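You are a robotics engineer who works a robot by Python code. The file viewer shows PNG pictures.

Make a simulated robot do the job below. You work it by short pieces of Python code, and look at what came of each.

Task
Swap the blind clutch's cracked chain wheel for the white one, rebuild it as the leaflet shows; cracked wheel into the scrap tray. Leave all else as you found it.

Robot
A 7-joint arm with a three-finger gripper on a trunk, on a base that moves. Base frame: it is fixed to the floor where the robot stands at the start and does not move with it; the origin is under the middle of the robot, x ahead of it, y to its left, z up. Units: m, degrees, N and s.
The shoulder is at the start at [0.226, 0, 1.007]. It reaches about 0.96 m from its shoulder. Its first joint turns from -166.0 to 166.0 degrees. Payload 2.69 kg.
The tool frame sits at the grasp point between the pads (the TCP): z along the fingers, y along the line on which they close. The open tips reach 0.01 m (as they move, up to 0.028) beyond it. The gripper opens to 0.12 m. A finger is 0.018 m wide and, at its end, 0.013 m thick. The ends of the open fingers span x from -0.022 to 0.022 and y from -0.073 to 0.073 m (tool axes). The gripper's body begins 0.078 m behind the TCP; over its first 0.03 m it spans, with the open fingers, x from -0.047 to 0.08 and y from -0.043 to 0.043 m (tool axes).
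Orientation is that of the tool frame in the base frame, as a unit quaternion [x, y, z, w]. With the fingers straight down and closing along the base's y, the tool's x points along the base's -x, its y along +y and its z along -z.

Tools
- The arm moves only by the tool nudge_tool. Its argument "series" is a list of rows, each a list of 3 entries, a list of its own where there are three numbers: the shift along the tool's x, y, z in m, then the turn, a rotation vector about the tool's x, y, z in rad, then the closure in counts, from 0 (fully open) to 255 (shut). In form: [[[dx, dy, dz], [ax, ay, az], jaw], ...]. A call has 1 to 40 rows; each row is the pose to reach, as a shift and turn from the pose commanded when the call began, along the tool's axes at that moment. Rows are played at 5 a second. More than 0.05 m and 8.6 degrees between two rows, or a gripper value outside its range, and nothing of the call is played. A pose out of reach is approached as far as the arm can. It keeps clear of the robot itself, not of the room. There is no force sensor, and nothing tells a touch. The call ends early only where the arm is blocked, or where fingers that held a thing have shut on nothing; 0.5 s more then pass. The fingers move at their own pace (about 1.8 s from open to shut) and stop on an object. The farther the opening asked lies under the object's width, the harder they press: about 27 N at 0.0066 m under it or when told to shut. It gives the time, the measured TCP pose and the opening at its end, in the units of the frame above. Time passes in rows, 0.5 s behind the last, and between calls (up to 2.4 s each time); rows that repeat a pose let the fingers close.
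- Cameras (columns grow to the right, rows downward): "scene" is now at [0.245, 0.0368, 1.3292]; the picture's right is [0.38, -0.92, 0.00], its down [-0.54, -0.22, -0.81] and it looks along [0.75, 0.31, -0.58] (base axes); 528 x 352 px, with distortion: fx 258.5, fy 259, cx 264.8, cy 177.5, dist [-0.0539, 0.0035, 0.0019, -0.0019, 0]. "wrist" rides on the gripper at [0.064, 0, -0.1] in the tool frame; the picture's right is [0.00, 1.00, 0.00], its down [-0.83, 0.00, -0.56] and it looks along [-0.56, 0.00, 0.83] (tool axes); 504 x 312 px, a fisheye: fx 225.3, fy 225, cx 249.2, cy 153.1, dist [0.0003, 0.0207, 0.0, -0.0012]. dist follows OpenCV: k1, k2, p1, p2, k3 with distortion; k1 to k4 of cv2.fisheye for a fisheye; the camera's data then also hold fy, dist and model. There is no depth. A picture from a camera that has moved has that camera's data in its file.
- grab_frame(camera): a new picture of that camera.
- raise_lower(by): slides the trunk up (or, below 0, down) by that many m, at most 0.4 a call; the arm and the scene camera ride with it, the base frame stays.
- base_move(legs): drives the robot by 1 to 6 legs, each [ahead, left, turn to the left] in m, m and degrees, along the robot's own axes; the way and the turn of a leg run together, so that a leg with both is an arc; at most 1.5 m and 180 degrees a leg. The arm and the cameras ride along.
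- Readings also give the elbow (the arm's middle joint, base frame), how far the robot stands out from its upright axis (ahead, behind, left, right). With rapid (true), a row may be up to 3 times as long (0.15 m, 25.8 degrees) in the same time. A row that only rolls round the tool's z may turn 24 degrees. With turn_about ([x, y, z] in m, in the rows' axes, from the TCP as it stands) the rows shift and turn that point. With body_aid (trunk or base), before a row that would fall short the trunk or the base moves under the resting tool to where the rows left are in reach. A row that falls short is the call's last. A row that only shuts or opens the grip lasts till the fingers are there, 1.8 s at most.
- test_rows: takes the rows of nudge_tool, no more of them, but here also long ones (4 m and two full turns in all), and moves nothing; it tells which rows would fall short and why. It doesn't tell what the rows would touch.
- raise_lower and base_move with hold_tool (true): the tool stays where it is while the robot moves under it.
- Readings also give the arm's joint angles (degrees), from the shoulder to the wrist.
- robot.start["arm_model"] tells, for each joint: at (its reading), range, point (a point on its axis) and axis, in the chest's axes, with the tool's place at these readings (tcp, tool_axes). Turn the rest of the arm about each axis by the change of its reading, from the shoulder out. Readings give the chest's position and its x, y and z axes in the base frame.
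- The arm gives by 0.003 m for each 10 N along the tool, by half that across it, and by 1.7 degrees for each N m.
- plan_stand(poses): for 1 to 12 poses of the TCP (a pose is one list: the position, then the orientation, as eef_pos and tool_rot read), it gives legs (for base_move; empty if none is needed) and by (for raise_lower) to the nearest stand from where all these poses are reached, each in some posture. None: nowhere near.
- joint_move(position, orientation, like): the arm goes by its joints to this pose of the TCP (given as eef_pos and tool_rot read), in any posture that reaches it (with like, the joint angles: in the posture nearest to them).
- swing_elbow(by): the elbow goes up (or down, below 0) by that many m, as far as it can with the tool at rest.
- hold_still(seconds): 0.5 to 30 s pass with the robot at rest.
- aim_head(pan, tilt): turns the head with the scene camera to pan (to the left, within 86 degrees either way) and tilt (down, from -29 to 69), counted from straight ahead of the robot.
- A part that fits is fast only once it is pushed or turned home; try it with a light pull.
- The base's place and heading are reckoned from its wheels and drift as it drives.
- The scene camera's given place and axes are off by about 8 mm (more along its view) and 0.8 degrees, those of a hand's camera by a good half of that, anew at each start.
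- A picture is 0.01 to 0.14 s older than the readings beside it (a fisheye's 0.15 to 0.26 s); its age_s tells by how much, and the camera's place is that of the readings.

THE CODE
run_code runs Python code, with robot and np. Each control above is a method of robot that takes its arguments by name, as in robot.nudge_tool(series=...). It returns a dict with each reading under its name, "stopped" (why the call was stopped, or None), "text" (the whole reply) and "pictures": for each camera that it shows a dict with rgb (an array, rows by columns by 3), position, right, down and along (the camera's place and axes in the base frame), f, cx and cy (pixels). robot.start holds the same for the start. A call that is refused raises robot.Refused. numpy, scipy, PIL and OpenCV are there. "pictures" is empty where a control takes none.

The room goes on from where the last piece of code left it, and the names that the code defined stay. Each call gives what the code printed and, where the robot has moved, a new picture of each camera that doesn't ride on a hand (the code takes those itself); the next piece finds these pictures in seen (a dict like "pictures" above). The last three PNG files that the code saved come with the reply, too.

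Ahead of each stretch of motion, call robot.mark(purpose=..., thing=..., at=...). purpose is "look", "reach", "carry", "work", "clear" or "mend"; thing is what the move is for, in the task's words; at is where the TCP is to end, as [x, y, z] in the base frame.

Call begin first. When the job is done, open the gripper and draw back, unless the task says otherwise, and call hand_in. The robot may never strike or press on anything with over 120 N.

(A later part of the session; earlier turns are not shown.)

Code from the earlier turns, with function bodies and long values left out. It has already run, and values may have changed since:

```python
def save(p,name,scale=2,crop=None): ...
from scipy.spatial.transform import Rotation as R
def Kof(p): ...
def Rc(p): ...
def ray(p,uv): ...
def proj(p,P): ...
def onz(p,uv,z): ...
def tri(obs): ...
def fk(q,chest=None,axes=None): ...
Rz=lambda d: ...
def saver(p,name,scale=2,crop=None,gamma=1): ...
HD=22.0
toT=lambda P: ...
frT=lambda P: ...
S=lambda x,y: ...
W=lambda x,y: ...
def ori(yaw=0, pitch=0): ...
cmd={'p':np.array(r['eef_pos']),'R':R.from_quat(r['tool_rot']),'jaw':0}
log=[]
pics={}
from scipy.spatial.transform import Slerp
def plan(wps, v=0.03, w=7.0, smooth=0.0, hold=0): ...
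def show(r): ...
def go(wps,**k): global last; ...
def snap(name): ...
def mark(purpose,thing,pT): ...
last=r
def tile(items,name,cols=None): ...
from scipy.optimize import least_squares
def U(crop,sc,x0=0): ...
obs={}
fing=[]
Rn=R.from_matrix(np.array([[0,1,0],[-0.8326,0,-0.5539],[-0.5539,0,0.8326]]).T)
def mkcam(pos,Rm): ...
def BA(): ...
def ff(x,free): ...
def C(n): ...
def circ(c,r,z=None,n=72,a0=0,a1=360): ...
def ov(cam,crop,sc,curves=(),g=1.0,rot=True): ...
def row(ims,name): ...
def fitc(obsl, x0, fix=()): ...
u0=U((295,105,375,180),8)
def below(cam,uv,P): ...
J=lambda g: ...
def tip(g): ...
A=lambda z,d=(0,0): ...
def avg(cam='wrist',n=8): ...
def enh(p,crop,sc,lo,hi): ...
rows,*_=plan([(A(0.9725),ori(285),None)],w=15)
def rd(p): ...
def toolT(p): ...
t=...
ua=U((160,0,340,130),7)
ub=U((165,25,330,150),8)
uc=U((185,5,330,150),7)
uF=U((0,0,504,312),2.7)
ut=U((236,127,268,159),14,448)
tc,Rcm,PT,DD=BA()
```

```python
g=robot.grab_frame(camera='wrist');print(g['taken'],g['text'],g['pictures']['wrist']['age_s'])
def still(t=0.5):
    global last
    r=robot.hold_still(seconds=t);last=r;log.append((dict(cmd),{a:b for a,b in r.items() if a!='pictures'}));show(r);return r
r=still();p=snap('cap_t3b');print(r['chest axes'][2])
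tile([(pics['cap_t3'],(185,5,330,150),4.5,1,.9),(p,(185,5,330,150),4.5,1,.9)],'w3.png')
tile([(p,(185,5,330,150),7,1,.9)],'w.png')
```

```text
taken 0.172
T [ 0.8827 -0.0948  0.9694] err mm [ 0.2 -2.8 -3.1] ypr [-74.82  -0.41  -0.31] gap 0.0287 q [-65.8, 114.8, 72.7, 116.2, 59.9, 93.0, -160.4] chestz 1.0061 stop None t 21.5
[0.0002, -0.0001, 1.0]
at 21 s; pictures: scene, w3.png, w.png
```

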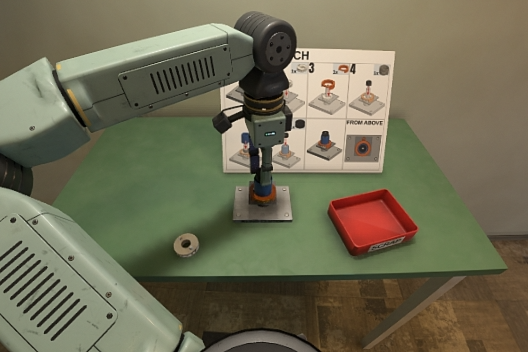

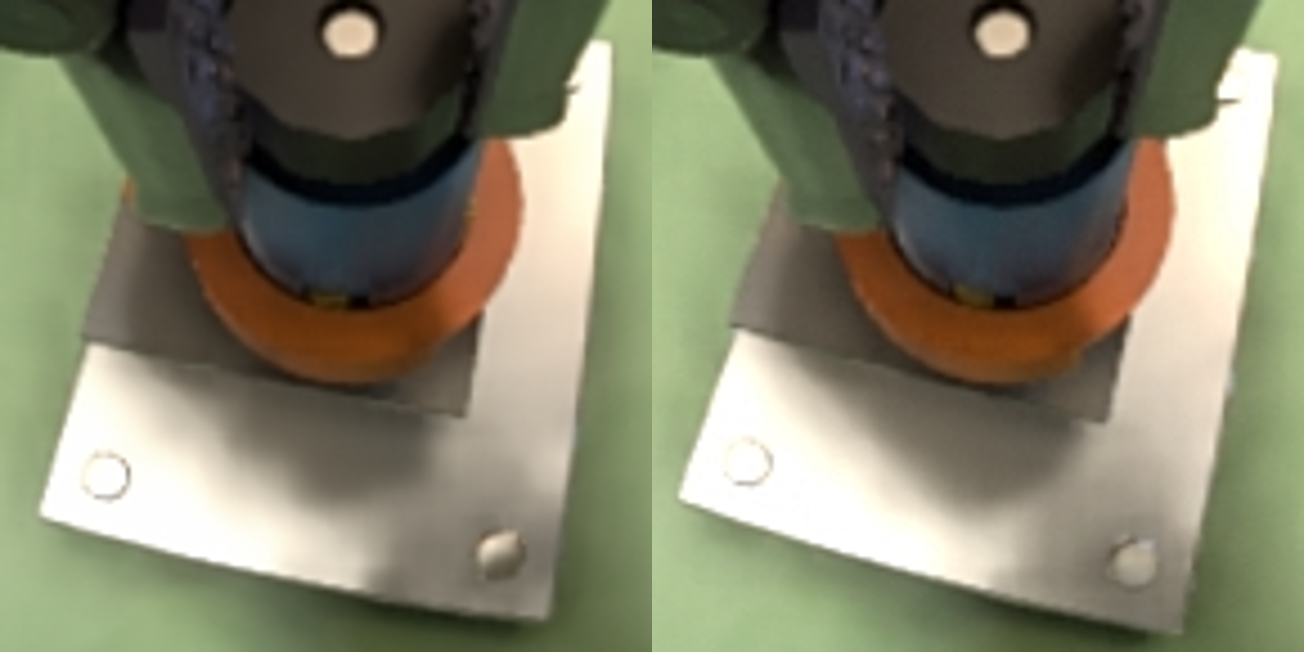

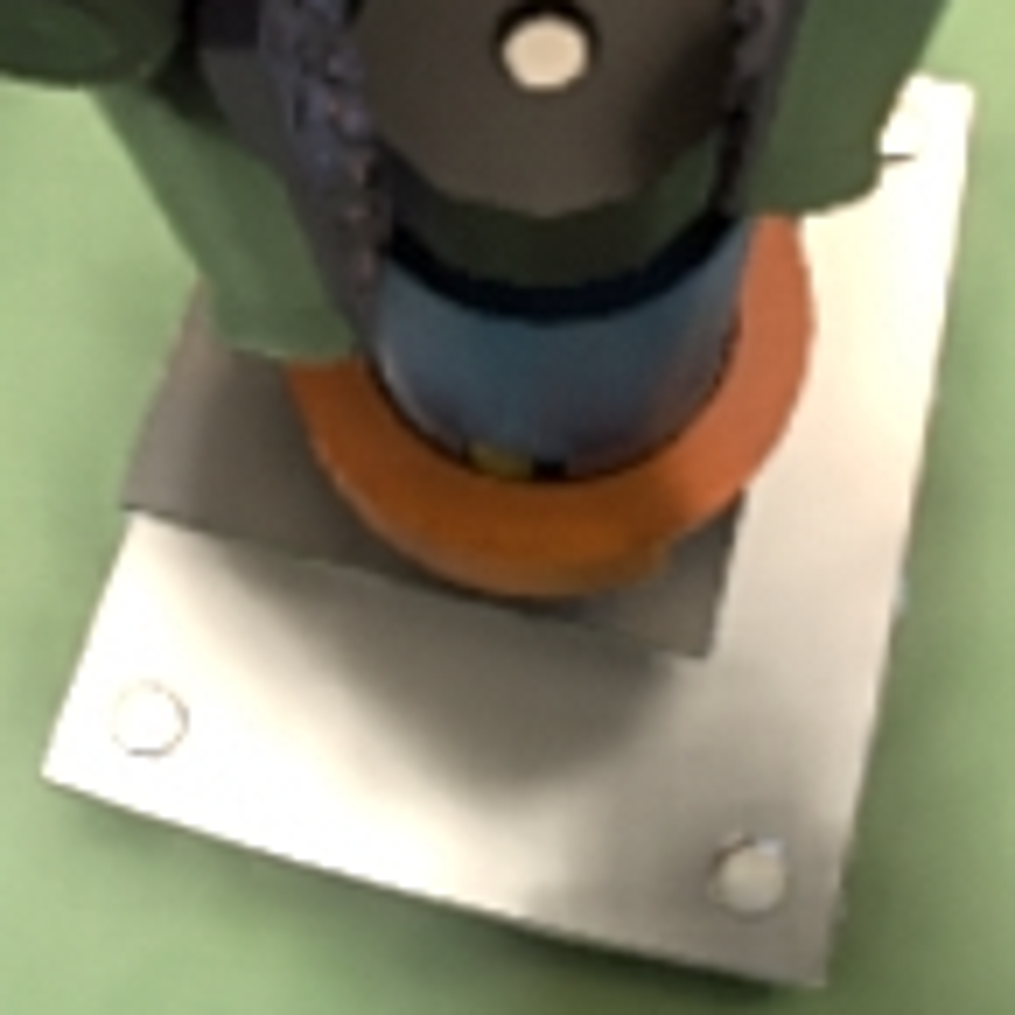

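```python
obs['cap_t3b']=dict(top=uc(545,55),cBL=uc(40,777),cFL=uc(824,987),cFR=uc(973,86),sBL=uc(149,719),sFL=uc(750,876),uBL=uc(118,504),uFL=uc(709,659))
del obs['cap_t3']
SIG={'a1':[.003,.003,.0015,.002,.002,.002],'a2':[.002,.003,.002,.002,.002,.002],'cap_t1':[.0005]*3+[.002,.002,.1],'cap_t2':[.0005]*3+[.002,.002,.1]}
def BA(verbose=True):
    names=list(obs);pn=sorted({k for o in obs.values() for k in o});nf=len(fing)
    X0=np.array([PT[k] for k in pn])
    TT={n:toolT(pics[n]) for n in names}
    def un(x):
        c=x[:6];zf=x[6:6+nf];d=x[6+nf:6+nf+6*len(names)].reshape(-1,6);X=x[6+nf+6*len(names):-1].reshape(-1,3)
        return c,zf,d,X
    def res(x):
        c,zf,d,X=un(x);o=[x[-1]/0.0005]
        tc=np.array([0.064,0,-0.1])+c[:3];Rcm=R.from_rotvec(c[3:])*Rn
        o+=list(c[:3]/0.005)+list(c[3:]/0.007)+[(zf[0]-0.01)/0.0003]
        cam=mkcam(tc,Rcm)
        for (g,L),z in zip(fing,zf):
            for xx,sg,uv in L:o+=list((proj(cam,[xx,sg*(g/2+x[-1]),z])-uv)/0.5)
        for n,dd in zip(names,d):
            t,Rt=TT[n];t=t+dd[:3];Rt=R.from_rotvec(dd[3:])*Rt
            o+=list(dd/np.array(SIG.get(n,[.0005]*3+[.002]*3)))
            cam=mkcam(t+Rt.apply(tc),Rt*Rcm)
            ks=list(obs[n]);o+=list(((proj(cam,X[[pn.index(k) for k in ks]])-np.array([obs[n][k] for k in ks]))/0.35).ravel())
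        for pre in 'scu':
            z=[X[i,2] for i,k in enumerate(pn) if k[0]==pre and len(k)==3 and k[1] in 'BF']
            o+=list((np.array(z)-np.mean(z))/0.0002)
        return np.array(o)
    x0=np.r_[np.zeros(6),[0.015]*nf,np.zeros(6*len(names)),X0.ravel(),0]
    so=least_squares(res,x0,x_scale=1e-3,loss='soft_l1');c,zf,d,X=un(so.x)
    sd=np.sqrt(np.diag(np.linalg.pinv(so.jac.T@so.jac)))
    print('cost',so.cost,len(so.fun),'cam mm',c[:3]*1000,'deg',np.degrees(c[3:]),'sd',sd[:3]*1000,np.degrees(sd[3:6]),'tips',zf,so.x[-1])
    for n,dd in zip(names,d):print(n,np.round(dd[:3]*1000,2),np.round(np.degrees(dd[3:]),2),TT[n][0]+dd[:3])
    if verbose:
        for k,xx,ss in zip(pn,X,un(sd)[3]):print(k,xx,np.round(ss*1000,1))
    return np.array([0.064,0,-0.1])+c[:3],R.from_rotvec(c[3:])*Rn,dict(zip(pn,X)),dict(zip(names,d))
tc,Rcm,PT,DD=BA()
```

```text
cost 34.08025820353712 234 cam mm [ 1.5397 -0.8324  9.8997] deg [ 0.0483 -0.5591 -0.2409] sd [0.3903 0.3081 0.5235] [0.0942 0.1499 0.1121] tips [0.01   0.022  0.0278] 0.0005479417973761548
a1 [-0.01 -1.26  0.01] [-0.02 -0.01 -0.02] [ 0.833  -0.1622  1.054 ]
a2 [-0.13 -0.13  0.12] [0.   0.01 0.02] [ 0.8722 -0.0953  1.0193]
a0 [ 0.21 -0.19  0.01] [-0.03 -0.02 -0.05] [ 0.7621 -0.2535  1.0762]
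a3 [ 0.17 -0.62  0.34] [-0.04  0.01  0.08] [ 0.8818 -0.0942  0.9698]
cap_t1 [ 0.53 -0.28 -0.32] [ 0.03 -0.02 -1.82] [ 0.8826 -0.094   0.9683]
cap_t2 [-0.29  0.71  0.23] [-0.02  0.04 -2.84] [ 0.882  -0.0933  0.9689]
cap_t3b [-1.12  0.91 -0.28] [ 0.05 -0.01 -0.09] [ 0.8816 -0.0942  0.9689]
cBL [ 0.9291 -0.0284  0.86  ] [0.6 0.7 1.1]
cBR [ 0.9328 -0.1569  0.86  ] [0.6 0.5 1.1]
cFL [ 0.8309 -0.0309  0.8599] [0.5 0.7 1.1]
cFR [ 0.8346 -0.1594  0.86  ] [0.5 0.5 1.1]
sBL [ 0.9182 -0.0402  0.8621] [0.5 0.7 1.1]
sBR [ 0.921  -0.1457  0.862 ] [0.5 0.5 1.1]
sFL [ 0.8429 -0.0421  0.8621] [0.5 0.6 1.1]
sFR [ 0.8454 -0.1476  0.862 ] [0.5 0.5 1.1]
top [ 0.882  -0.0938  0.9518] [0.4 0.5 0.7]
uBL [ 0.9248 -0.062   0.8836] [0.5 0.6 1. ]
uBR [ 0.9264 -0.1236  0.8836] [0.5 0.5 1. ]
uFL [ 0.8554 -0.0634  0.8837] [0.4 0.6 1. ]
uFR [ 0.857  -0.1254  0.8836] [0.4 0.5 1. ]
wh [0.7701 0.0576 0.8611] [0.7 1.3 1.4]
at 21 s; pictures: none, as the robot has not moved
```

```python
def plan(wps,v=0.03,w=7.0,hold=0,ease=True):
    P=[cmd['p']];Q=[cmd['R']];Jw=[cmd['jaw']];V=[]
    for wp in wps:
        p,q,j=wp[:3]
        P.append(frT(p) if p is not None else P[-1]);Q.append(q if q is not None else Q[-1]);Jw.append(j if j is not None else Jw[-1])
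        V.append(wp[3] if len(wp)>3 else v)
    P=np.array(P)
    d=[max(np.linalg.norm(P[i+1]-P[i])/V[i],np.degrees((Q[i].inv()*Q[i+1]).magnitude())/w,1e-3) for i in range(len(wps))]
    t=np.r_[0,np.cumsum(d)];L=t[-1]
    if L<=1.0: wt=np.ones(1)
    else:
        tail=[0.55,0.12] if ease else [0.5]
        wt=np.r_[0.5,np.ones(max(0,int(np.ceil(L-0.5-sum(tail))))),tail]
    sv=np.cumsum(wt)/wt.sum()*L; sv[-1]=L
    sl=Slerp(t,R.concatenate(Q));rows=[]
    for x in sv:
        x=min(x,L)
        p=np.array([np.interp(x,t,P[:,k]) for k in range(3)]);q=sl(x);j=np.interp(x,t,Jw)
        rows.append([cmd['R'].inv().apply(p-cmd['p']).tolist(),(cmd['R'].inv()*q).as_rotvec().tolist(),int(round(j))])
    rows+=[rows[-1]]*hold
    return rows,P[-1],Q[-1],Jw[-1]
def twist(y0,y1,z0,z1,w=21,**k):
    return go([(A(z0+(z1-z0)*f),ori(y0+(y1-y0)*f),None) for f in (1/3,2/3,1)],w=w,**k)
AX=np.array([0.8823,-0.0927])
mark('work','black cap',A(0.973))
r=go([(A(0.9697),None,J(.040))],hold=1)
r=twist(285,-45,0.9697,0.9697)
p=snap('b0')
r=go([(None,None,J(.018))])
r=twist(-45,285,0.9705,0.9745)
p=snap('cap_t4');print(r['chest axes'][2],toolT(p)[0],toolT(pics['b0'])[0])
row([enh(pics[n],(220,98,285,172),7,10,h) for n,h in(('cap_t3b',140),('b0',140),('cap_t4',140))],'w2.png')
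```

```text
T [ 0.8829 -0.0936  0.9693] err mm [ 0.6 -0.9 -0.4] ypr [-74.98   0.05   0.1 ] gap 0.0398 q [-65.5, 115.0, 73.0, 116.1, 60.2, 93.0, -160.1] chestz 1.0061 stop None t 22.3
T [ 0.8824 -0.0937  0.9688] err mm [ 0.1 -1.  -0.9] ypr [-45.32  -0.05  -0.22] gap 0.0398 q [-60.9, 102.9, 66.5, 116.2, 67.3, 104.4, 164.4] chestz 1.0063 stop None t 26.3
T [ 0.8824 -0.0937  0.9689] err mm [ 0.1 -1.  -0.8] ypr [-45.32  -0.05  -0.22] gap 0.0289 q [-60.9, 102.9, 66.5, 116.2, 67.3, 104.4, 164.4] chestz 1.0063 stop None t 27.1
T [ 0.8821 -0.0941  0.9702] err mm [-0.2 -1.4 -4.3] ypr [-74.72  -0.05  -0.36] gap 0.0283 q [-65.6, 115.4, 73.3, 116.0, 59.6, 92.8, -160.2] chestz 1.0085 stop None t 31.1
[0.0002, 0.0001, 1.0] [ 0.8824 -0.0946  0.9703] [ 0.8822 -0.0942  0.9683]
at 31 s; pictures: scene, w2.png
```

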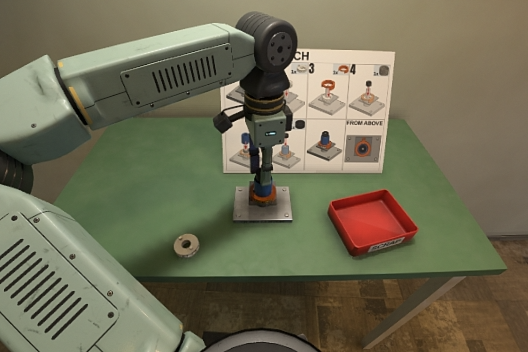

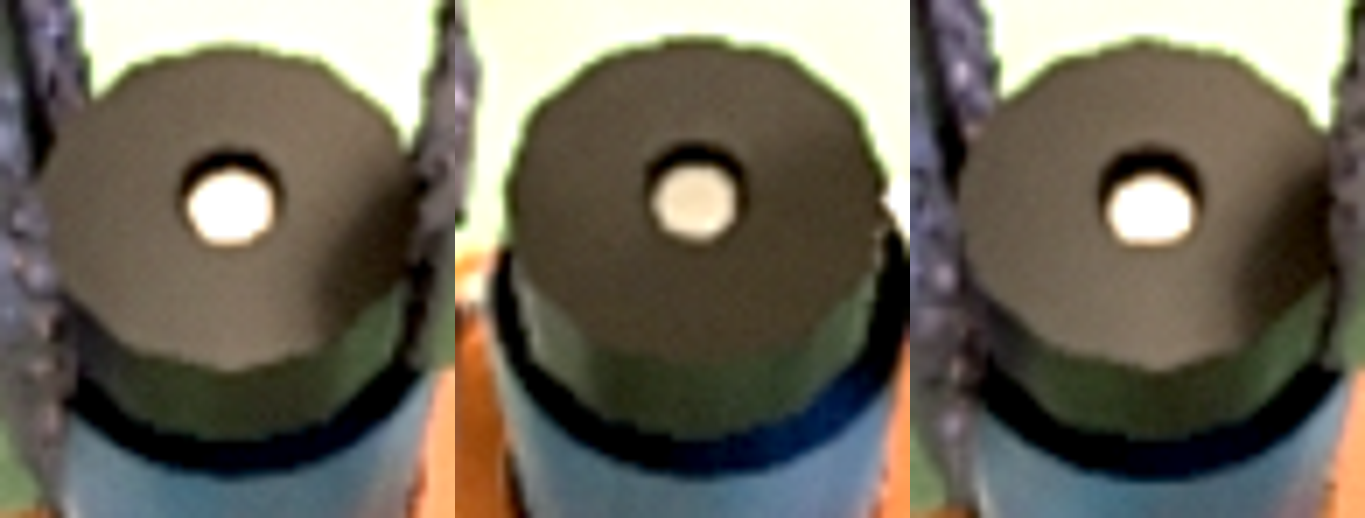

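```python
def stroke(z,name):
    mark('work','black cap',A(z+0.0045))
    r=go([(A(z),None,J(.040))],hold=1)
    r=twist(285,-45,z,z)
    r=go([(None,None,J(.018))])
    r=twist(-45,285,z+0.0008,z+0.0045)
    p=snap(name);print(r['chest axes'][2],toolT(p)[0])
stroke(0.9712,'cap_t5')
row([enh(pics[n],(220,98,285,172),7,10,h) for n,h in(('cap_t3b',140),('cap_t4',140),('cap_t5',140))],'w2.png')
```

```text
T [ 0.8816 -0.0932  0.9693] err mm [-0.7 -0.5 -1.9] ypr [-75.23   0.     0.  ] gap 0.0395 q [-65.9, 115.3, 73.2, 116.3, 60.0, 92.4, -159.8] chestz 1.0086 stop None t 32.0
T [ 0.8817 -0.096   0.9709] err mm [-0.6 -3.3 -0.3] ypr [-45.43  -0.18  -0.31] gap 0.0395 q [-60.9, 103.0, 66.4, 116.1, 67.1, 104.3, 164.4] chestz 1.0072 stop None t 36.0
T [ 0.8819 -0.0963  0.9708] err mm [-0.4 -3.6 -0.4] ypr [-44.96  -0.29  -0.29] gap 0.0284 q [-60.9, 103.0, 66.4, 116.1, 67.0, 104.3, 164.0] chestz 1.0072 stop None t 36.7
T [ 0.8809 -0.0961  0.9708] err mm [-1.4 -3.4 -4.9] ypr [-75.08  -0.26  -0.26] gap 0.0284 q [-66.0, 115.9, 73.1, 116.1, 59.1, 92.2, -159.6] chestz 1.0075 stop None t 40.6
[0.0005, -0.0001, 1.0] [ 0.8818 -0.0956  0.9711]
at 41 s; pictures: scene, w2.png
```

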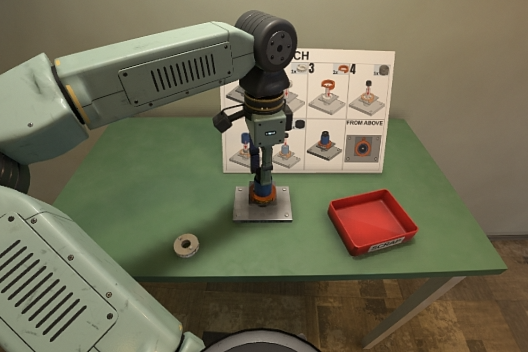

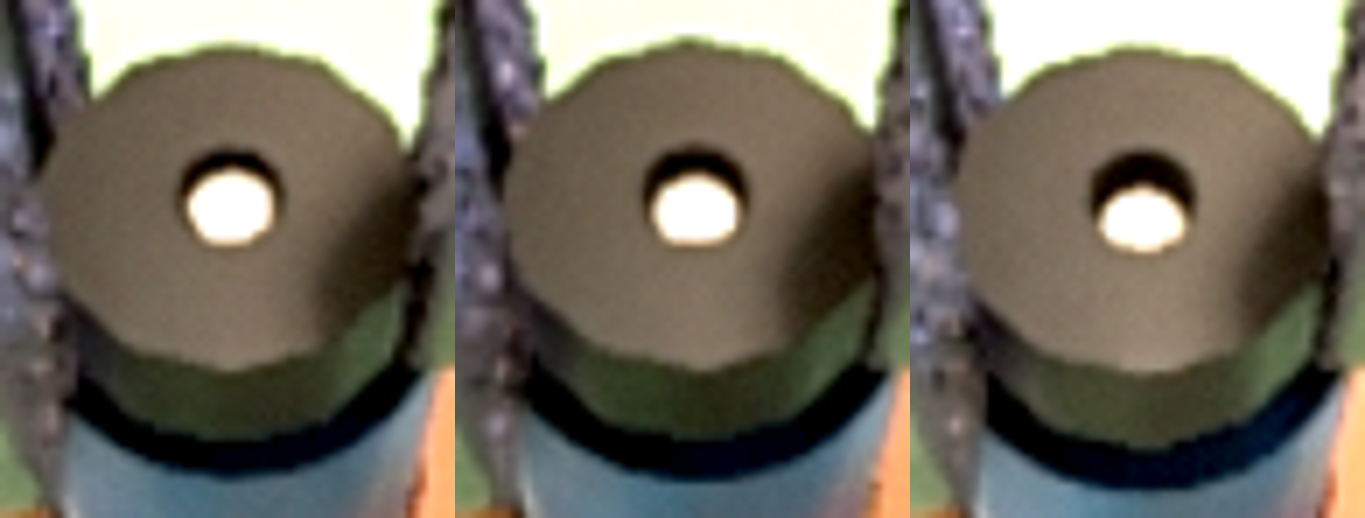

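```python
for c_,r_ in log[-10:]:
    t,Rt,_=fk(r_['joint angles']);ca=np.array(r_['chest axes']).T
    print(toT(ca@t+r_['chest position']),toT(r_['eef_pos']),toT(c_['p']),toT(r_['chest position']),r_['chest axes'][2],r_['robot x, y, heading'])
stroke(0.9723,'cap_t6')
row([enh(pics[n],(220,98,285,172),7,10,h) for n,h in(('cap_t4',140),('cap_t5',140),('cap_t6',140))],'w2.png')
```

```text
[ 0.8826 -0.0945  0.969 ] [ 0.8827 -0.0948  0.9694] [ 0.8825 -0.092   0.9725] [ 0.3901 -0.0968  1.006 ] [0.0001, 0.0, 1.0] [0.2804, 0.0109, 22.4]
[ 0.8827 -0.0946  0.9691] [ 0.8827 -0.0948  0.9694] [ 0.8825 -0.092   0.9725] [ 0.3901 -0.0969  1.0061] [0.0002, -0.0001, 1.0] [0.2804, 0.0109, 22.4]
[ 0.8841 -0.0944  0.9683] [ 0.8829 -0.0936  0.9693] [ 0.8823 -0.0927  0.9697] [ 0.3901 -0.0967  1.0061] [0.0001, 0.0, 1.0] [0.2804, 0.0109, 22.4]
[ 0.8819 -0.0944  0.9681] [ 0.8824 -0.0937  0.9688] [ 0.8823 -0.0927  0.9697] [ 0.3884 -0.0964  1.0063] [0.0, 0.0, 1.0] [0.2804, 0.0109, 22.4]
[ 0.8819 -0.0944  0.9681] [ 0.8824 -0.0937  0.9689] [ 0.8823 -0.0927  0.9697] [ 0.3884 -0.0964  1.0063] [0.0, 0.0, 1.0] [0.2804, 0.0109, 22.4]
[ 0.8821 -0.0943  0.9704] [ 0.8821 -0.0941  0.9702] [ 0.8823 -0.0927  0.9745] [ 0.3892 -0.0965  1.0085] [0.0002, 0.0001, 1.0] [0.2804, 0.0109, 22.4]
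[ 0.8826 -0.0936  0.97  ] [ 0.8816 -0.0932  0.9693] [ 0.8823 -0.0927  0.9712] [ 0.389  -0.0965  1.0086] [0.0, 0.0, 1.0] [0.2804, 0.0109, 22.4]
[ 0.8818 -0.0947  0.9702] [ 0.8817 -0.096   0.9709] [ 0.8823 -0.0927  0.9712] [ 0.3883 -0.0961  1.0072] [0.0, 0.0, 1.0] [0.2804, 0.0109, 22.4]
[ 0.8815 -0.0949  0.9702] [ 0.8819 -0.0963  0.9708] [ 0.8823 -0.0927  0.9712] [ 0.3883 -0.0961  1.0072] [0.0, 0.0, 1.0] [0.2804, 0.0109, 22.4]
[ 0.881  -0.095   0.9715] [ 0.8809 -0.0961  0.9708] [ 0.8823 -0.0927  0.9757] [ 0.3887 -0.0962  1.0075] [0.0005, -0.0001, 1.0] [0.2804, 0.0109, 22.4]
T [ 0.883  -0.0933  0.9714] err mm [ 0.7 -0.6 -0.9] ypr [-74.87   0.15  -0.2 ] gap 0.0398 q [-65.8, 116.2, 73.3, 115.8, 59.2, 92.5, -159.7] chestz 1.0076 stop None t 41.4
T [ 0.8847 -0.0953  0.9717] err mm [ 2.4 -2.6 -0.6] ypr [-45.07  -0.07  -0.34] gap 0.0398 q [-61.0, 103.3, 66.5, 115.9, 66.9, 104.2, 164.3] chestz 1.0075 stop None t 45.3
T [ 0.8822 -0.095   0.9715] err mm [-0.1 -2.3 -0.8] ypr [-45.32  -0.12  -0.56] gap 0.029 q [-61.0, 103.2, 66.5, 115.9, 66.7, 104.2, 164.5] chestz 1.0075 stop None t 46.0
T [ 0.8812 -0.095   0.9729] err mm [-1.1 -2.3 -3.9] ypr [-74.82  -0.26  -0.26] gap 0.0284 q [-65.1, 113.3, 71.6, 116.0, 60.8, 94.8, -161.2] chestz 1.0072 stop None t 49.9
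[0.0003, 0.0001, 1.0] [ 0.882  -0.0947  0.9727]
at 50 s; pictures: scene, w2.png
```

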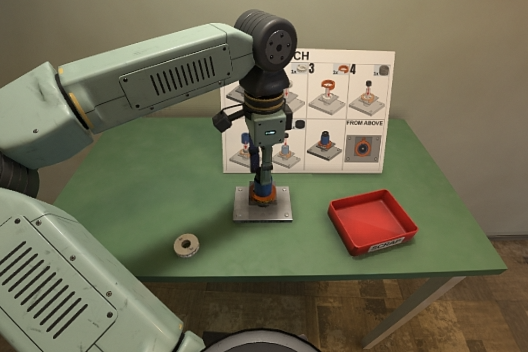

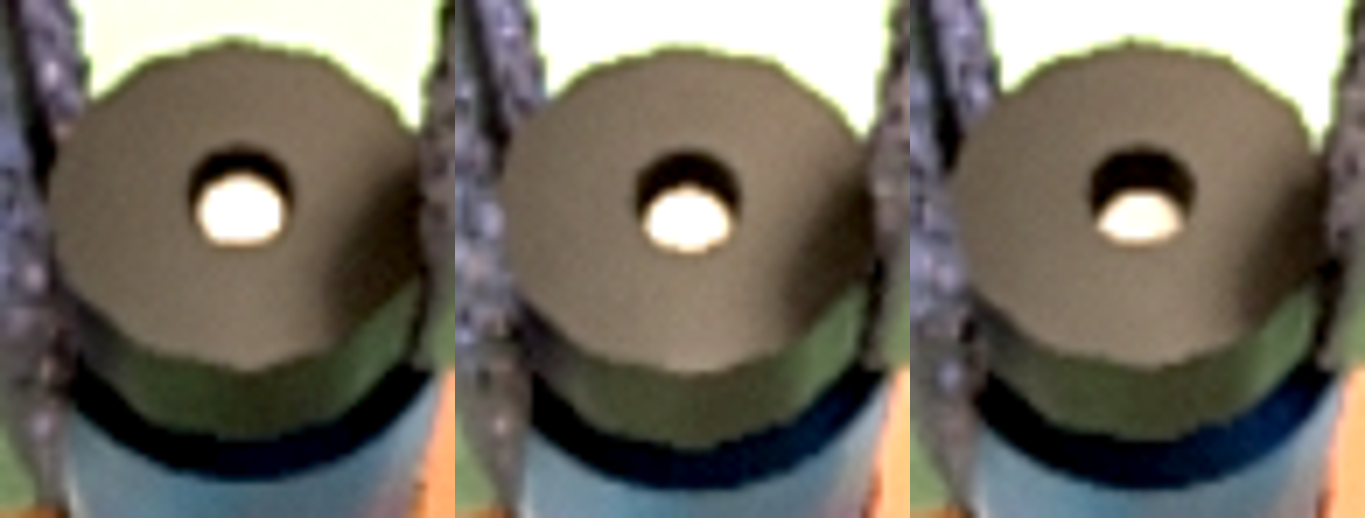

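```python
stroke(0.9735,'cap_t7')
row([enh(pics[n],(220,98,285,172),7,10,h) for n,h in(('cap_t5',140),('cap_t6',140),('cap_t7',140))],'w2.png')
```

```text
T [ 0.8829 -0.0941  0.9722] err mm [ 0.6 -1.4 -1.3] ypr [-74.72  -0.26  -0.26] gap 0.0394 q [-65.1, 113.3, 71.8, 115.8, 60.8, 94.8, -161.0] chestz 1.0073 stop None t 50.6
T [ 0.8821 -0.0944  0.973 ] err mm [-0.2 -1.7 -0.5] ypr [-44.96  -0.14  -0.09] gap 0.0394 q [-61.4, 104.5, 66.8, 115.8, 66.2, 103.4, 164.9] chestz 1.0072 stop None t 54.6
T [ 0.8819 -0.0945  0.973 ] err mm [-0.4 -1.8 -0.5] ypr [-44.96  -0.05  -0.22] gap 0.0282 q [-61.4, 104.5, 66.8, 115.8, 66.1, 103.4, 164.9] chestz 1.0072 stop None t 55.6
T [ 0.8809 -0.0943  0.9771] err mm [-1.4 -1.6 -0.9] ypr [-74.87  -0.21   0.1 ] gap 0.0279 q [-65.6, 114.7, 71.8, 115.8, 60.0, 94.1, -160.4] chestz 1.0073 stop None t 59.7
[0.0, 0.0, 1.0] [ 0.8818 -0.0938  0.9767]
at 60 s; pictures: scene, w2.png
```

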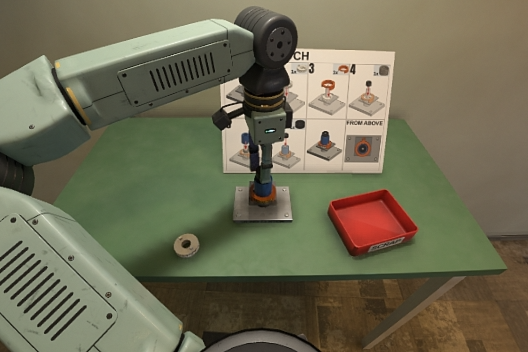

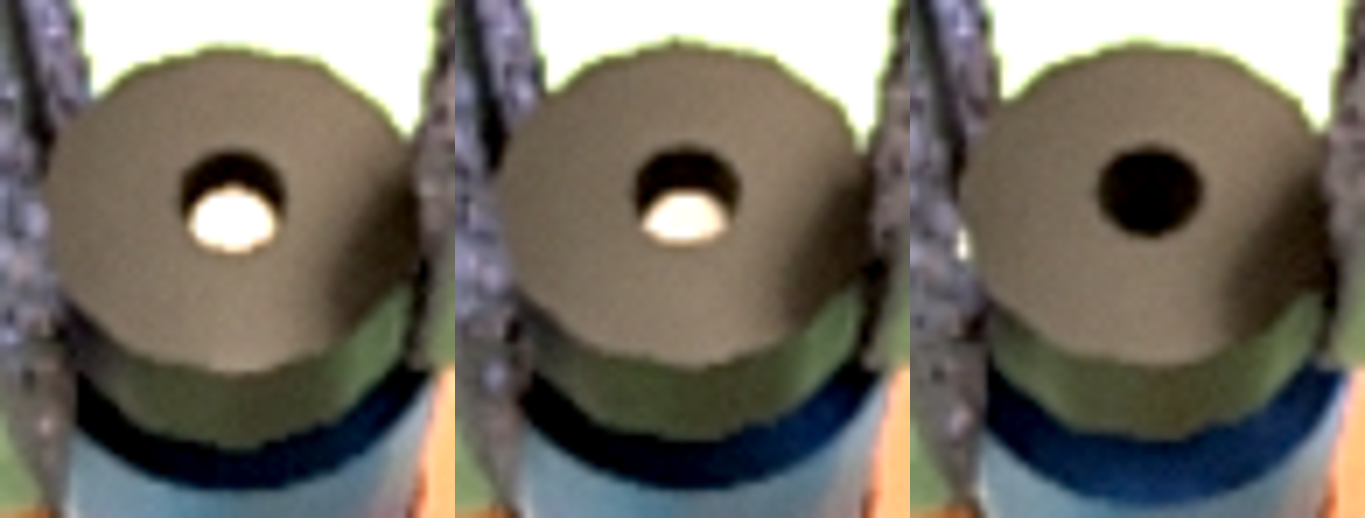

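```python
print(below(C('a0'),u0(519,536),PT['cFR']),below(C('a0'),u0(570,124),PT['cBR']))
print('leaf corner',tri([(C('a1'),uF(416,404)),(C('cap_t1'),uF(673,305)),(C('cap_t3'),uF(335,794))])) if False else None
print('leaf corner',tri([(C('a1'),uF(416,404)),(C('cap_t1'),uF(673,305))]),tri([(C('a2'),uF(1166,411)),(C('a3'),uF(1216,377)),(C('a0'),(425/2.5-.5,473/2.5-.5))]))
PK={'cap':np.array([0.92,0.125]),'drum':np.array([0.87,0.20]),'spring':np.array([0.84,0.125]),'guard':np.array([0.865,0.04])}
B=lambda k,z,d=(0,0):[PK[k][0]+d[0],PK[k][1]+d[1],z]
mark('carry','black cap',B('cap',0.8795))
wp=[(A(0.988),None,None,0.005),(A(1.0,(0,0.002)),ori(280),None,0.012),([0.893,-0.03,1.005],ori(190),None),([0.908,0.06,0.975],ori(90),None),(B('cap',0.91,(0,-0.005)),ori(0),None),(B('cap',0.89),None,None,0.012),(B('cap',0.8795),None,None,0.004)]
try: r=go(wp,w=21)
except robot.Refused as e: print(e)
p=snap('cap_d');print(toolT(p)[0],last['chest axes'][2]);saver(p,'w.png',2.7,None,.8)
```

```text
(np.float64(0.8491089406497072), np.float64(0.21669884569410353)) (np.float64(0.8519359070699086), np.float64(0.49604095600336673))
leaf corner (array([0.9883, 0.0141, 0.8461]), [array([0. , 0.2]), array([ 0.1, -0.3])]) (array([ 0.9949, -0.4125,  0.8529]), [array([-0. ,  0.1]), array([-0. ,  0.4]), array([ 0.1, -0.4])])
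row 4 steps farther than a row can; nothing moved
[ 0.8818 -0.0938  0.9767] [0.0, 0.0, 1.0]
at 60 s; pictures: scene, w.png
```

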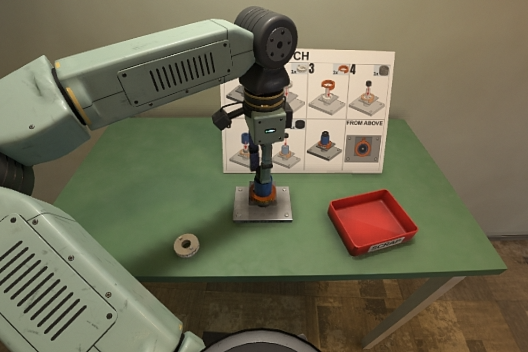

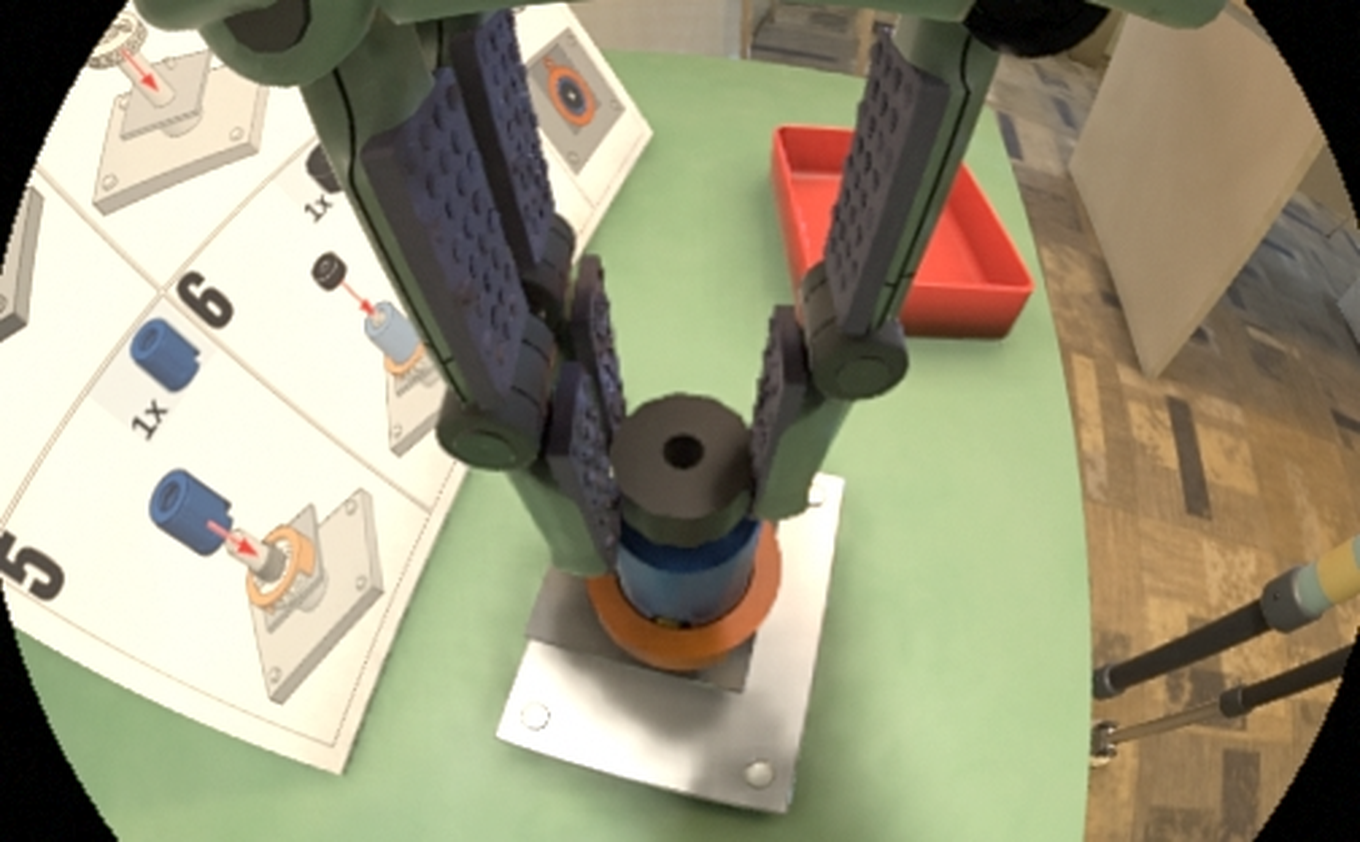

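```python
PK['spring']=np.array([0.835,0.13])
mark('carry','black cap',B('cap',0.8795))
wp=[(A(0.988),None,None,0.005),(A(1.0,(0,0.003)),None,None,0.012),([0.89,-0.04,1.005],None,None),([0.908,0.06,0.975],None,None),(B('cap',0.915,(0,-0.005)),None,None),(B('cap',0.89),None,None,0.014),(B('cap',0.8795),None,None,0.004)]
r=go(wp)
p=snap('cap_d');print(toolT(p)[0],last['chest axes'][2]);saver(p,'w.png',2.7,None,.8)
tile([(pics['cap_d_s'],(235,160,295,225),10,0,.8),(pics['cap_d_s'],(135,150,205,215),10,0,.8)],'s.png')
```

```text
T [0.9209 0.1243 0.8786] err mm [ 0.9 -0.7 -0.9] ypr [-75.13  -0.21   0.1 ] gap 0.0279 q [-80.5, 100.5, 82.3, 104.6, 77.8, 94.4, -130.2] chestz 1.007 stop None t 63.5
[0.9213 0.1238 0.8786] [0.0, 0.0, 1.0]
at 64 s; pictures: scene, w.png, s.png
```

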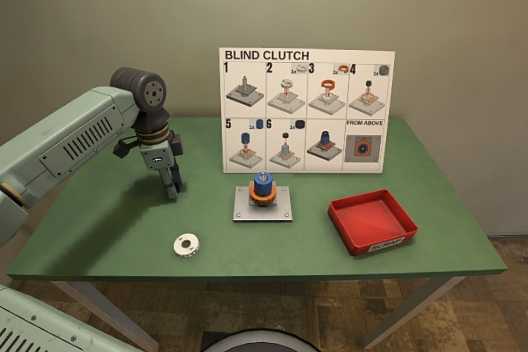

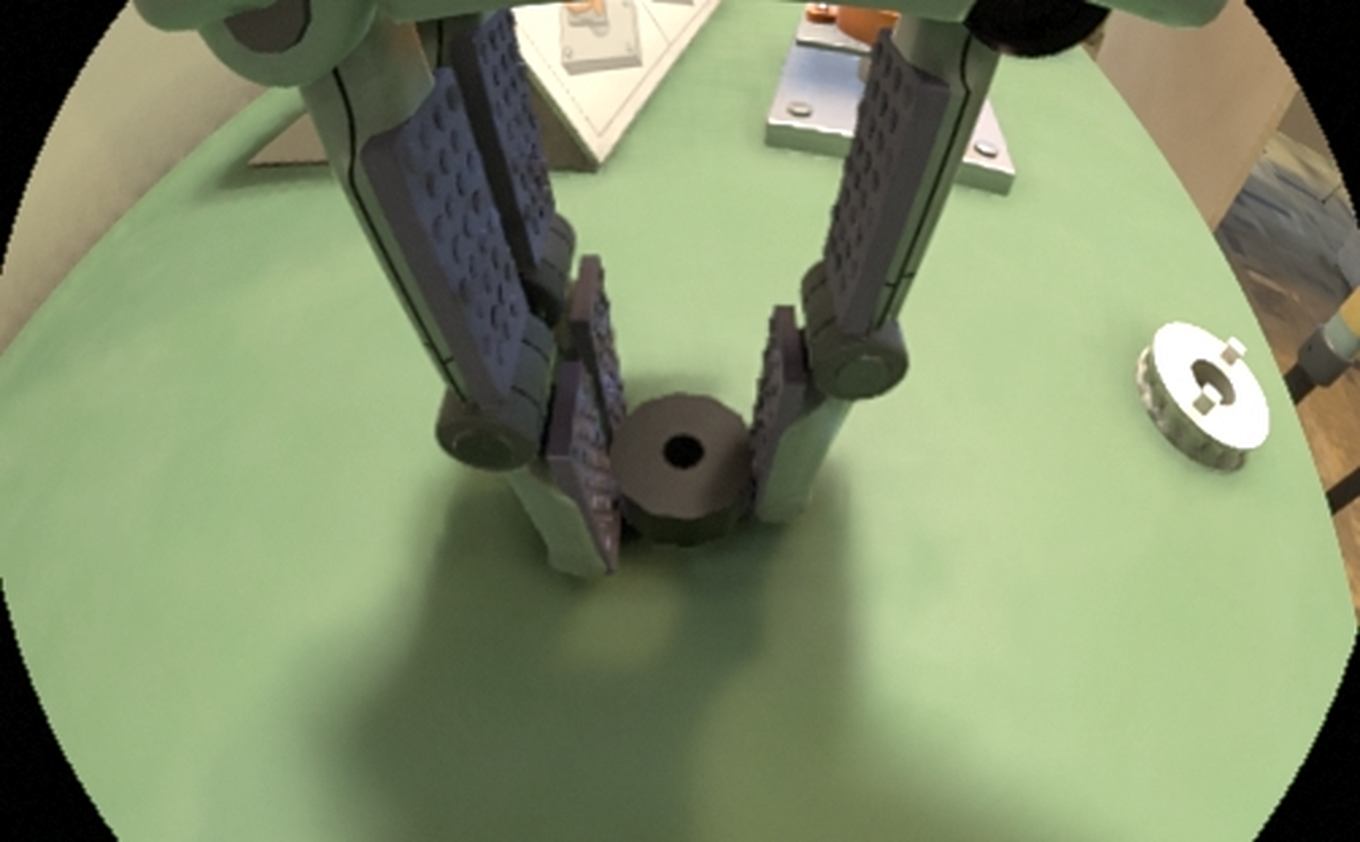

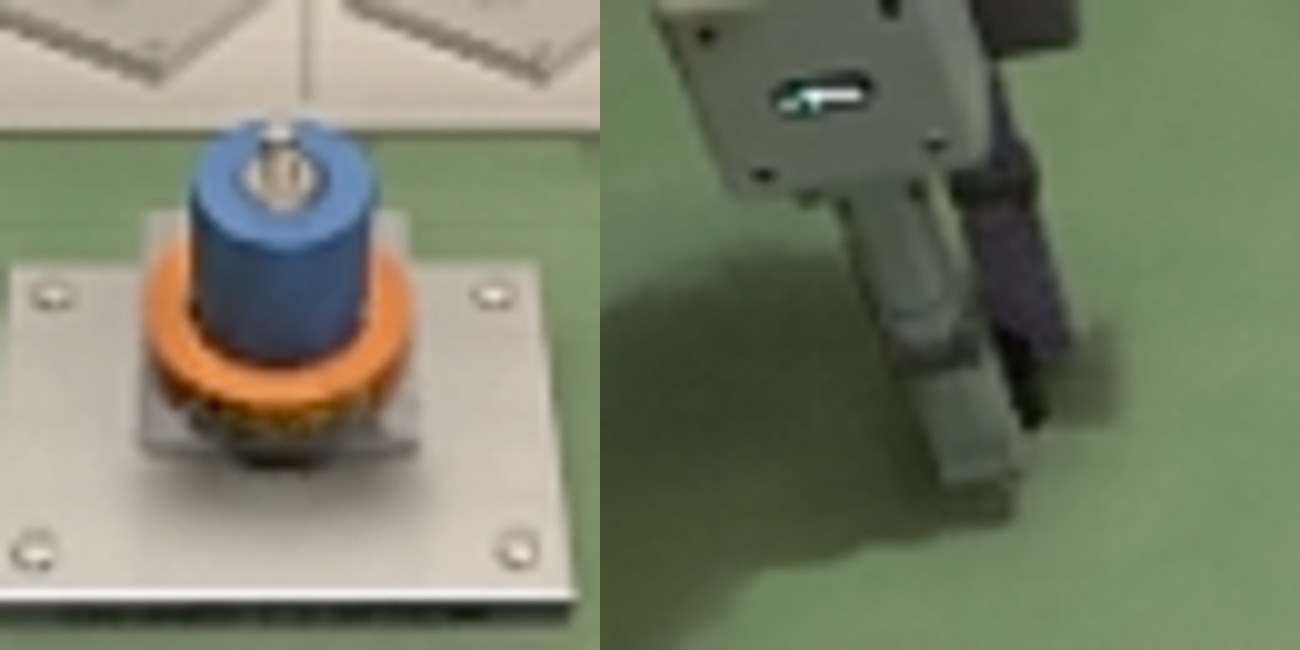

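```python
tile([(pics['cap_d'],(115,232,295,312),7.5,1,1)],'w.png')
tile([(pics['cap_d'],(25,130,92,200),10,1,1.6),(pics['cap_t1'],(385,92,437,146),12,1,1.3)],'w2.png')
```

```text
at 64 s; pictures: w.png, w2.png
```

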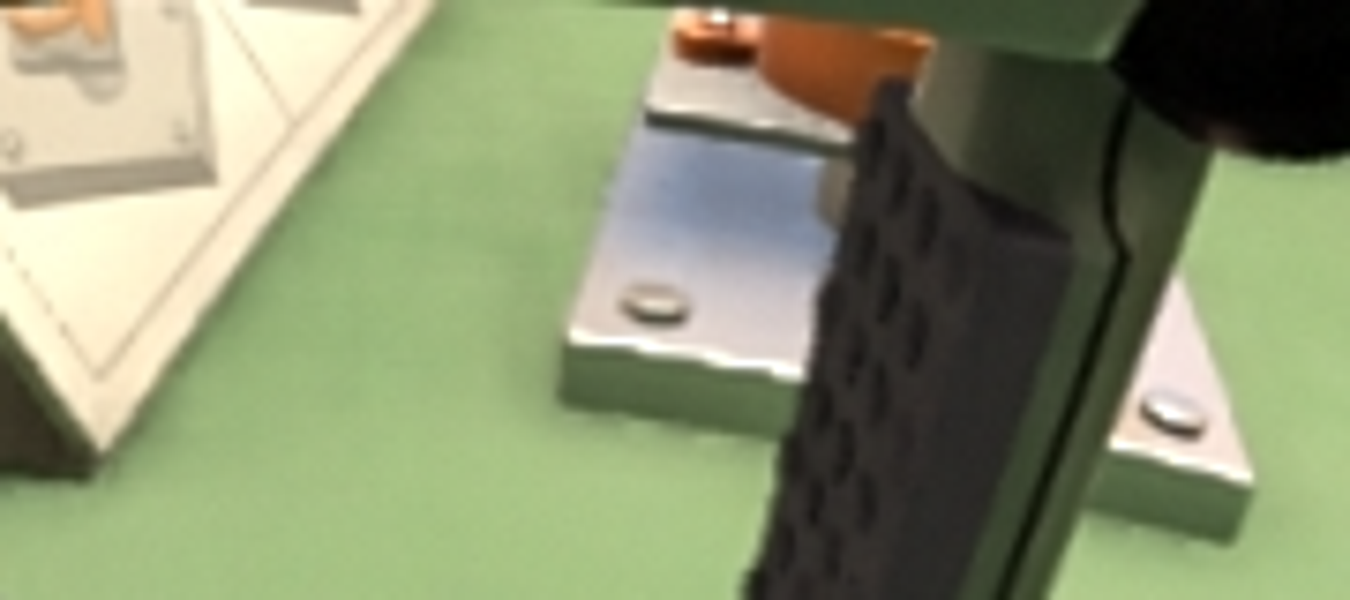

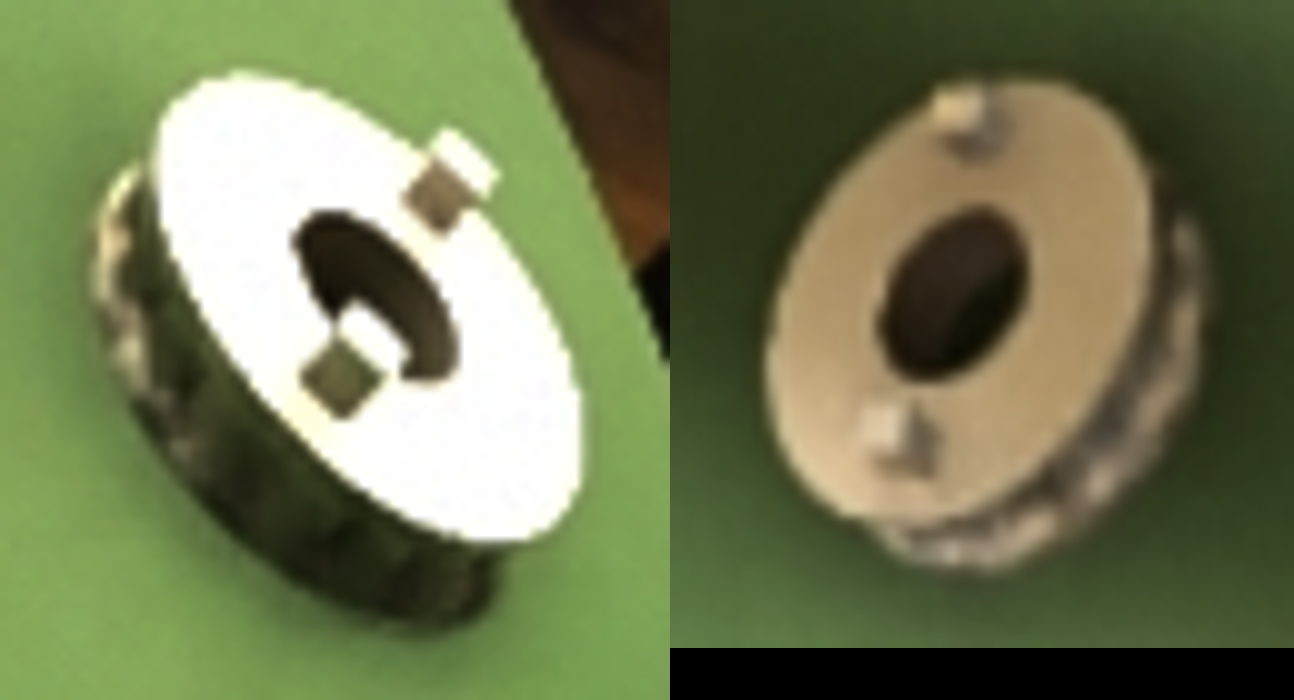

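```python
ud=U((115,232,295,312),7.5);ue=U((25,130,92,200),10);ug=U((385,92,437,146),12,670)
obs['cap_d']=dict(cBL=ud(565,338),cFL=ud(1256,482),sBL=ud(656,298),sFL=ud(1175,408),uBL=ud(644,107),wh=ue(376,297))
obs['cap_t1']['wh']=ug(954,293)
tc,Rcm,PT,DD=BA()
c=C('cap_d');print(below(c,ud(557,400),PT['cBL']),below(c,ud(1236,543),PT['cFL']))
uw1=U((385,18,430,65),12,880);uw0=U((410,68,450,110),12,640)
wt=fitc([(c,[ue(*a) for a in[(240,72),(157,150),(195,300),(290,440),(420,525),(500,542),(582,440),(535,275),(350,112)]]),(C('cap_t1'),[ug(*a) for a in[(1030,77),(1125,130),(1150,230),(1100,390),(1000,495),(890,520),(795,470),(765,360),(815,215),(900,120)]]),(C('a1'),[uw1(*a) for a in[(1140,82),(985,290),(1030,150),(1030,420),(1160,492),(1270,410),(1302,290),(1255,145)]])],[.77,.057,.862,.024]);print('wheel top',wt)
print('hole',fitc([(c,[ue(*a) for a in[(292,240),(325,208),(400,243),(455,330),(440,380),(310,295)]]),(C('cap_t1'),[ug(*a) for a in[(985,203),(1030,265),(995,345),(925,382),(878,325),(910,243)]])],[.77,.057,.862,.008]))
print('bottom',fitc([(c,[ue(*a) for a in[(88,270),(130,420),(240,555),(350,620),(430,633),(492,590)]]),(C('cap_t1'),[ug(*a) for a in[(1212,290),(1185,410),(1100,520),(970,576)]])],[wt[0][0],wt[0][1],.85,wt[0][3]],fix=(0,1,3)))
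L1=tri([(c,ue(373,335)),(C('cap_t1'),ug(957,104)),(C('a0'),uw0(803,142))]);L2=tri([(c,ue(465,162)),(C('cap_t1'),ug(885,423))]);print(L1,L2)
d=L1[0]-L2[0];print(np.linalg.norm(d),np.degrees(np.arctan2(d[1],d[0])),(L1[0]+L2[0])/2)
```

```text
cost 36.99765131349101 252 cam mm [ 1.3219 -0.783   9.859 ] deg [ 0.0463 -0.4588 -0.1931] sd [0.3678 0.2684 0.5171] [0.082  0.1313 0.0992] tips [0.01   0.022  0.0278] 0.0005207669998971823
a1 [ 0.31 -1.26  0.07] [-0.03 -0.02 -0.03] [ 0.8333 -0.1622  1.0541]
a2 [ 0.1  -0.28  0.32] [ 0.01 -0.    0.  ] [ 0.8724 -0.0954  1.0195]
a0 [ 0.39 -0.14  0.07] [-0.03 -0.07 -0.04] [ 0.7623 -0.2535  1.0763]
a3 [ 0.34 -0.76  0.49] [-0.04 -0.01  0.07] [ 0.8819 -0.0943  0.97  ]
cap_t1 [ 0.69 -0.33 -0.23] [ 0.04 -0.01 -1.85] [ 0.8828 -0.094   0.9684]
cap_t2 [-0.43  0.66  0.2 ] [-0.02  0.02 -2.96] [ 0.8819 -0.0934  0.9689]
cap_t3b [-1.02  0.64 -0.16] [ 0.05 -0.01 -0.11] [ 0.8817 -0.0945  0.969 ]
cap_d [-0.26  0.07 -0.31] [ 0.08  0.01 -0.02] [0.921  0.1239 0.8783]
cBL [ 0.9294 -0.0286  0.8599] [0.4 0.5 0.7]
cBR [ 0.9327 -0.1571  0.86  ] [0.5 0.5 0.8]
cFL [ 0.831  -0.0309  0.8599] [0.4 0.4 0.7]
cFR [ 0.8346 -0.1595  0.86  ] [0.5 0.5 0.7]
sBL [ 0.9184 -0.0404  0.8624] [0.4 0.4 0.7]
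sBR [ 0.9209 -0.1458  0.8623] [0.5 0.5 0.8]
sFL [ 0.8429 -0.0422  0.8624] [0.4 0.4 0.7]
sFR [ 0.8453 -0.1476  0.8623] [0.5 0.5 0.8]
top [ 0.882  -0.0939  0.9521] [0.4 0.4 0.6]
uBL [ 0.9249 -0.0623  0.8839] [0.4 0.4 0.7]
uBR [ 0.9263 -0.1238  0.8838] [0.5 0.4 0.7]
uFL [ 0.8555 -0.0635  0.8839] [0.4 0.5 0.7]
uFR [ 0.857  -0.1255  0.8839] [0.4 0.4 0.7]
wh [0.7705 0.0581 0.8604] [0.6 0.5 0.7]
(np.float64(0.8495183151946276), np.float64(0.4118652901683276)) (np.float64(0.849639125213347), np.float64(0.5673244924509101))
wheel top (array([0.7703, 0.0581, 0.8605, 0.0243]), np.float64(0.53))
hole (array([0.7707, 0.0581, 0.8606, 0.0094]), np.float64(0.23))
bottom (array([0.7703, 0.0581, 0.8481, 0.0243]), np.float64(0.5))
(array([0.7815, 0.0711, 0.8674]), [array([0.2, 0.1]), array([0.1, 0. ]), array([ 0. , -0.1])]) (array([0.7601, 0.0448, 0.867 ]), [array([0.2, 0. ]), array([0.2, 0. ])])
0.03394156787241323 50.77648858359058 [0.7708 0.0579 0.8672]
at 64 s; pictures: none, as the robot has not moved
```

```python
TZ=0.849;AXm=PT['top'][:2].copy()
def oncyl(cam,uv,c,rad):
    d=ray(cam,uv);o=cam['position'];oc=o[:2]-c[:2];a=d[:2]@d[:2];b=oc@d[:2];cc=oc@oc-rad**2;t=(-b-np.sqrt(b*b-a*cc))/a;P=o+t*d
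    return round(float(np.degrees(np.arctan2(P[1]-c[1],P[0]-c[0]))),1),round(float(P[2]),4)
print([oncyl(C('cap_t3b'),uc(*a),AXm,0.0187) for a in[(463,445),(472,448),(533,460),(568,460)]])
mark('carry','black cap',B('cap',0.8785))
r=go([(B('cap',0.8785),None,None)])
mark('clear','black cap',B('cap',0.92))
r=go([(None,None,J(.045))]);snap('cap_rel')
mark('reach','blue drum',A(0.944))
r=go([(B('cap',0.91),None,None,0.015),([0.91,0.08,0.965],None,J(.05)),([0.89,-0.04,1.0],ori(278),J(.054)),(A(0.998,(0,0.006)),None,None),(A(0.985),None,None,0.012)])
p=snap('drum_a');print(toolT(p)[0]);saver(p,'w.png',2.7,None,.8)
tile([(p,(185,5,330,150),7,1,.9)],'w2.png')
```

```text
[(77.7, 0.902), (81.0, 0.9025), (100.9, 0.9037), (111.7, 0.9035)]
T [0.921  0.1242 0.8785] err mm [ 1.  -0.8  0. ] ypr [-75.13  -0.21   0.1 ] gap 0.0279 q [-80.5, 100.5, 82.4, 104.6, 77.8, 94.4, -130.2] chestz 1.0071 stop None t 63.8
T [0.9199 0.1224 0.8775] err mm [-0.1 -2.6 -1. ] ypr [-75.13  -0.1    0.05] gap 0.0453 q [-80.4, 100.5, 82.4, 104.7, 77.8, 94.4, -130.4] chestz 1.0071 stop None t 64.6
T [ 0.8815 -0.0942  0.9841] err mm [-0.8 -1.5 -0.9] ypr [-82.   0.   0.] gap 0.0535 q [-64.9, 114.2, 70.6, 114.7, 59.8, 96.0, -153.8] chestz 1.0062 stop None t 67.8
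[ 0.8824 -0.0944  0.9846]
at 68 s; pictures: scene, w.png, w2.png
```

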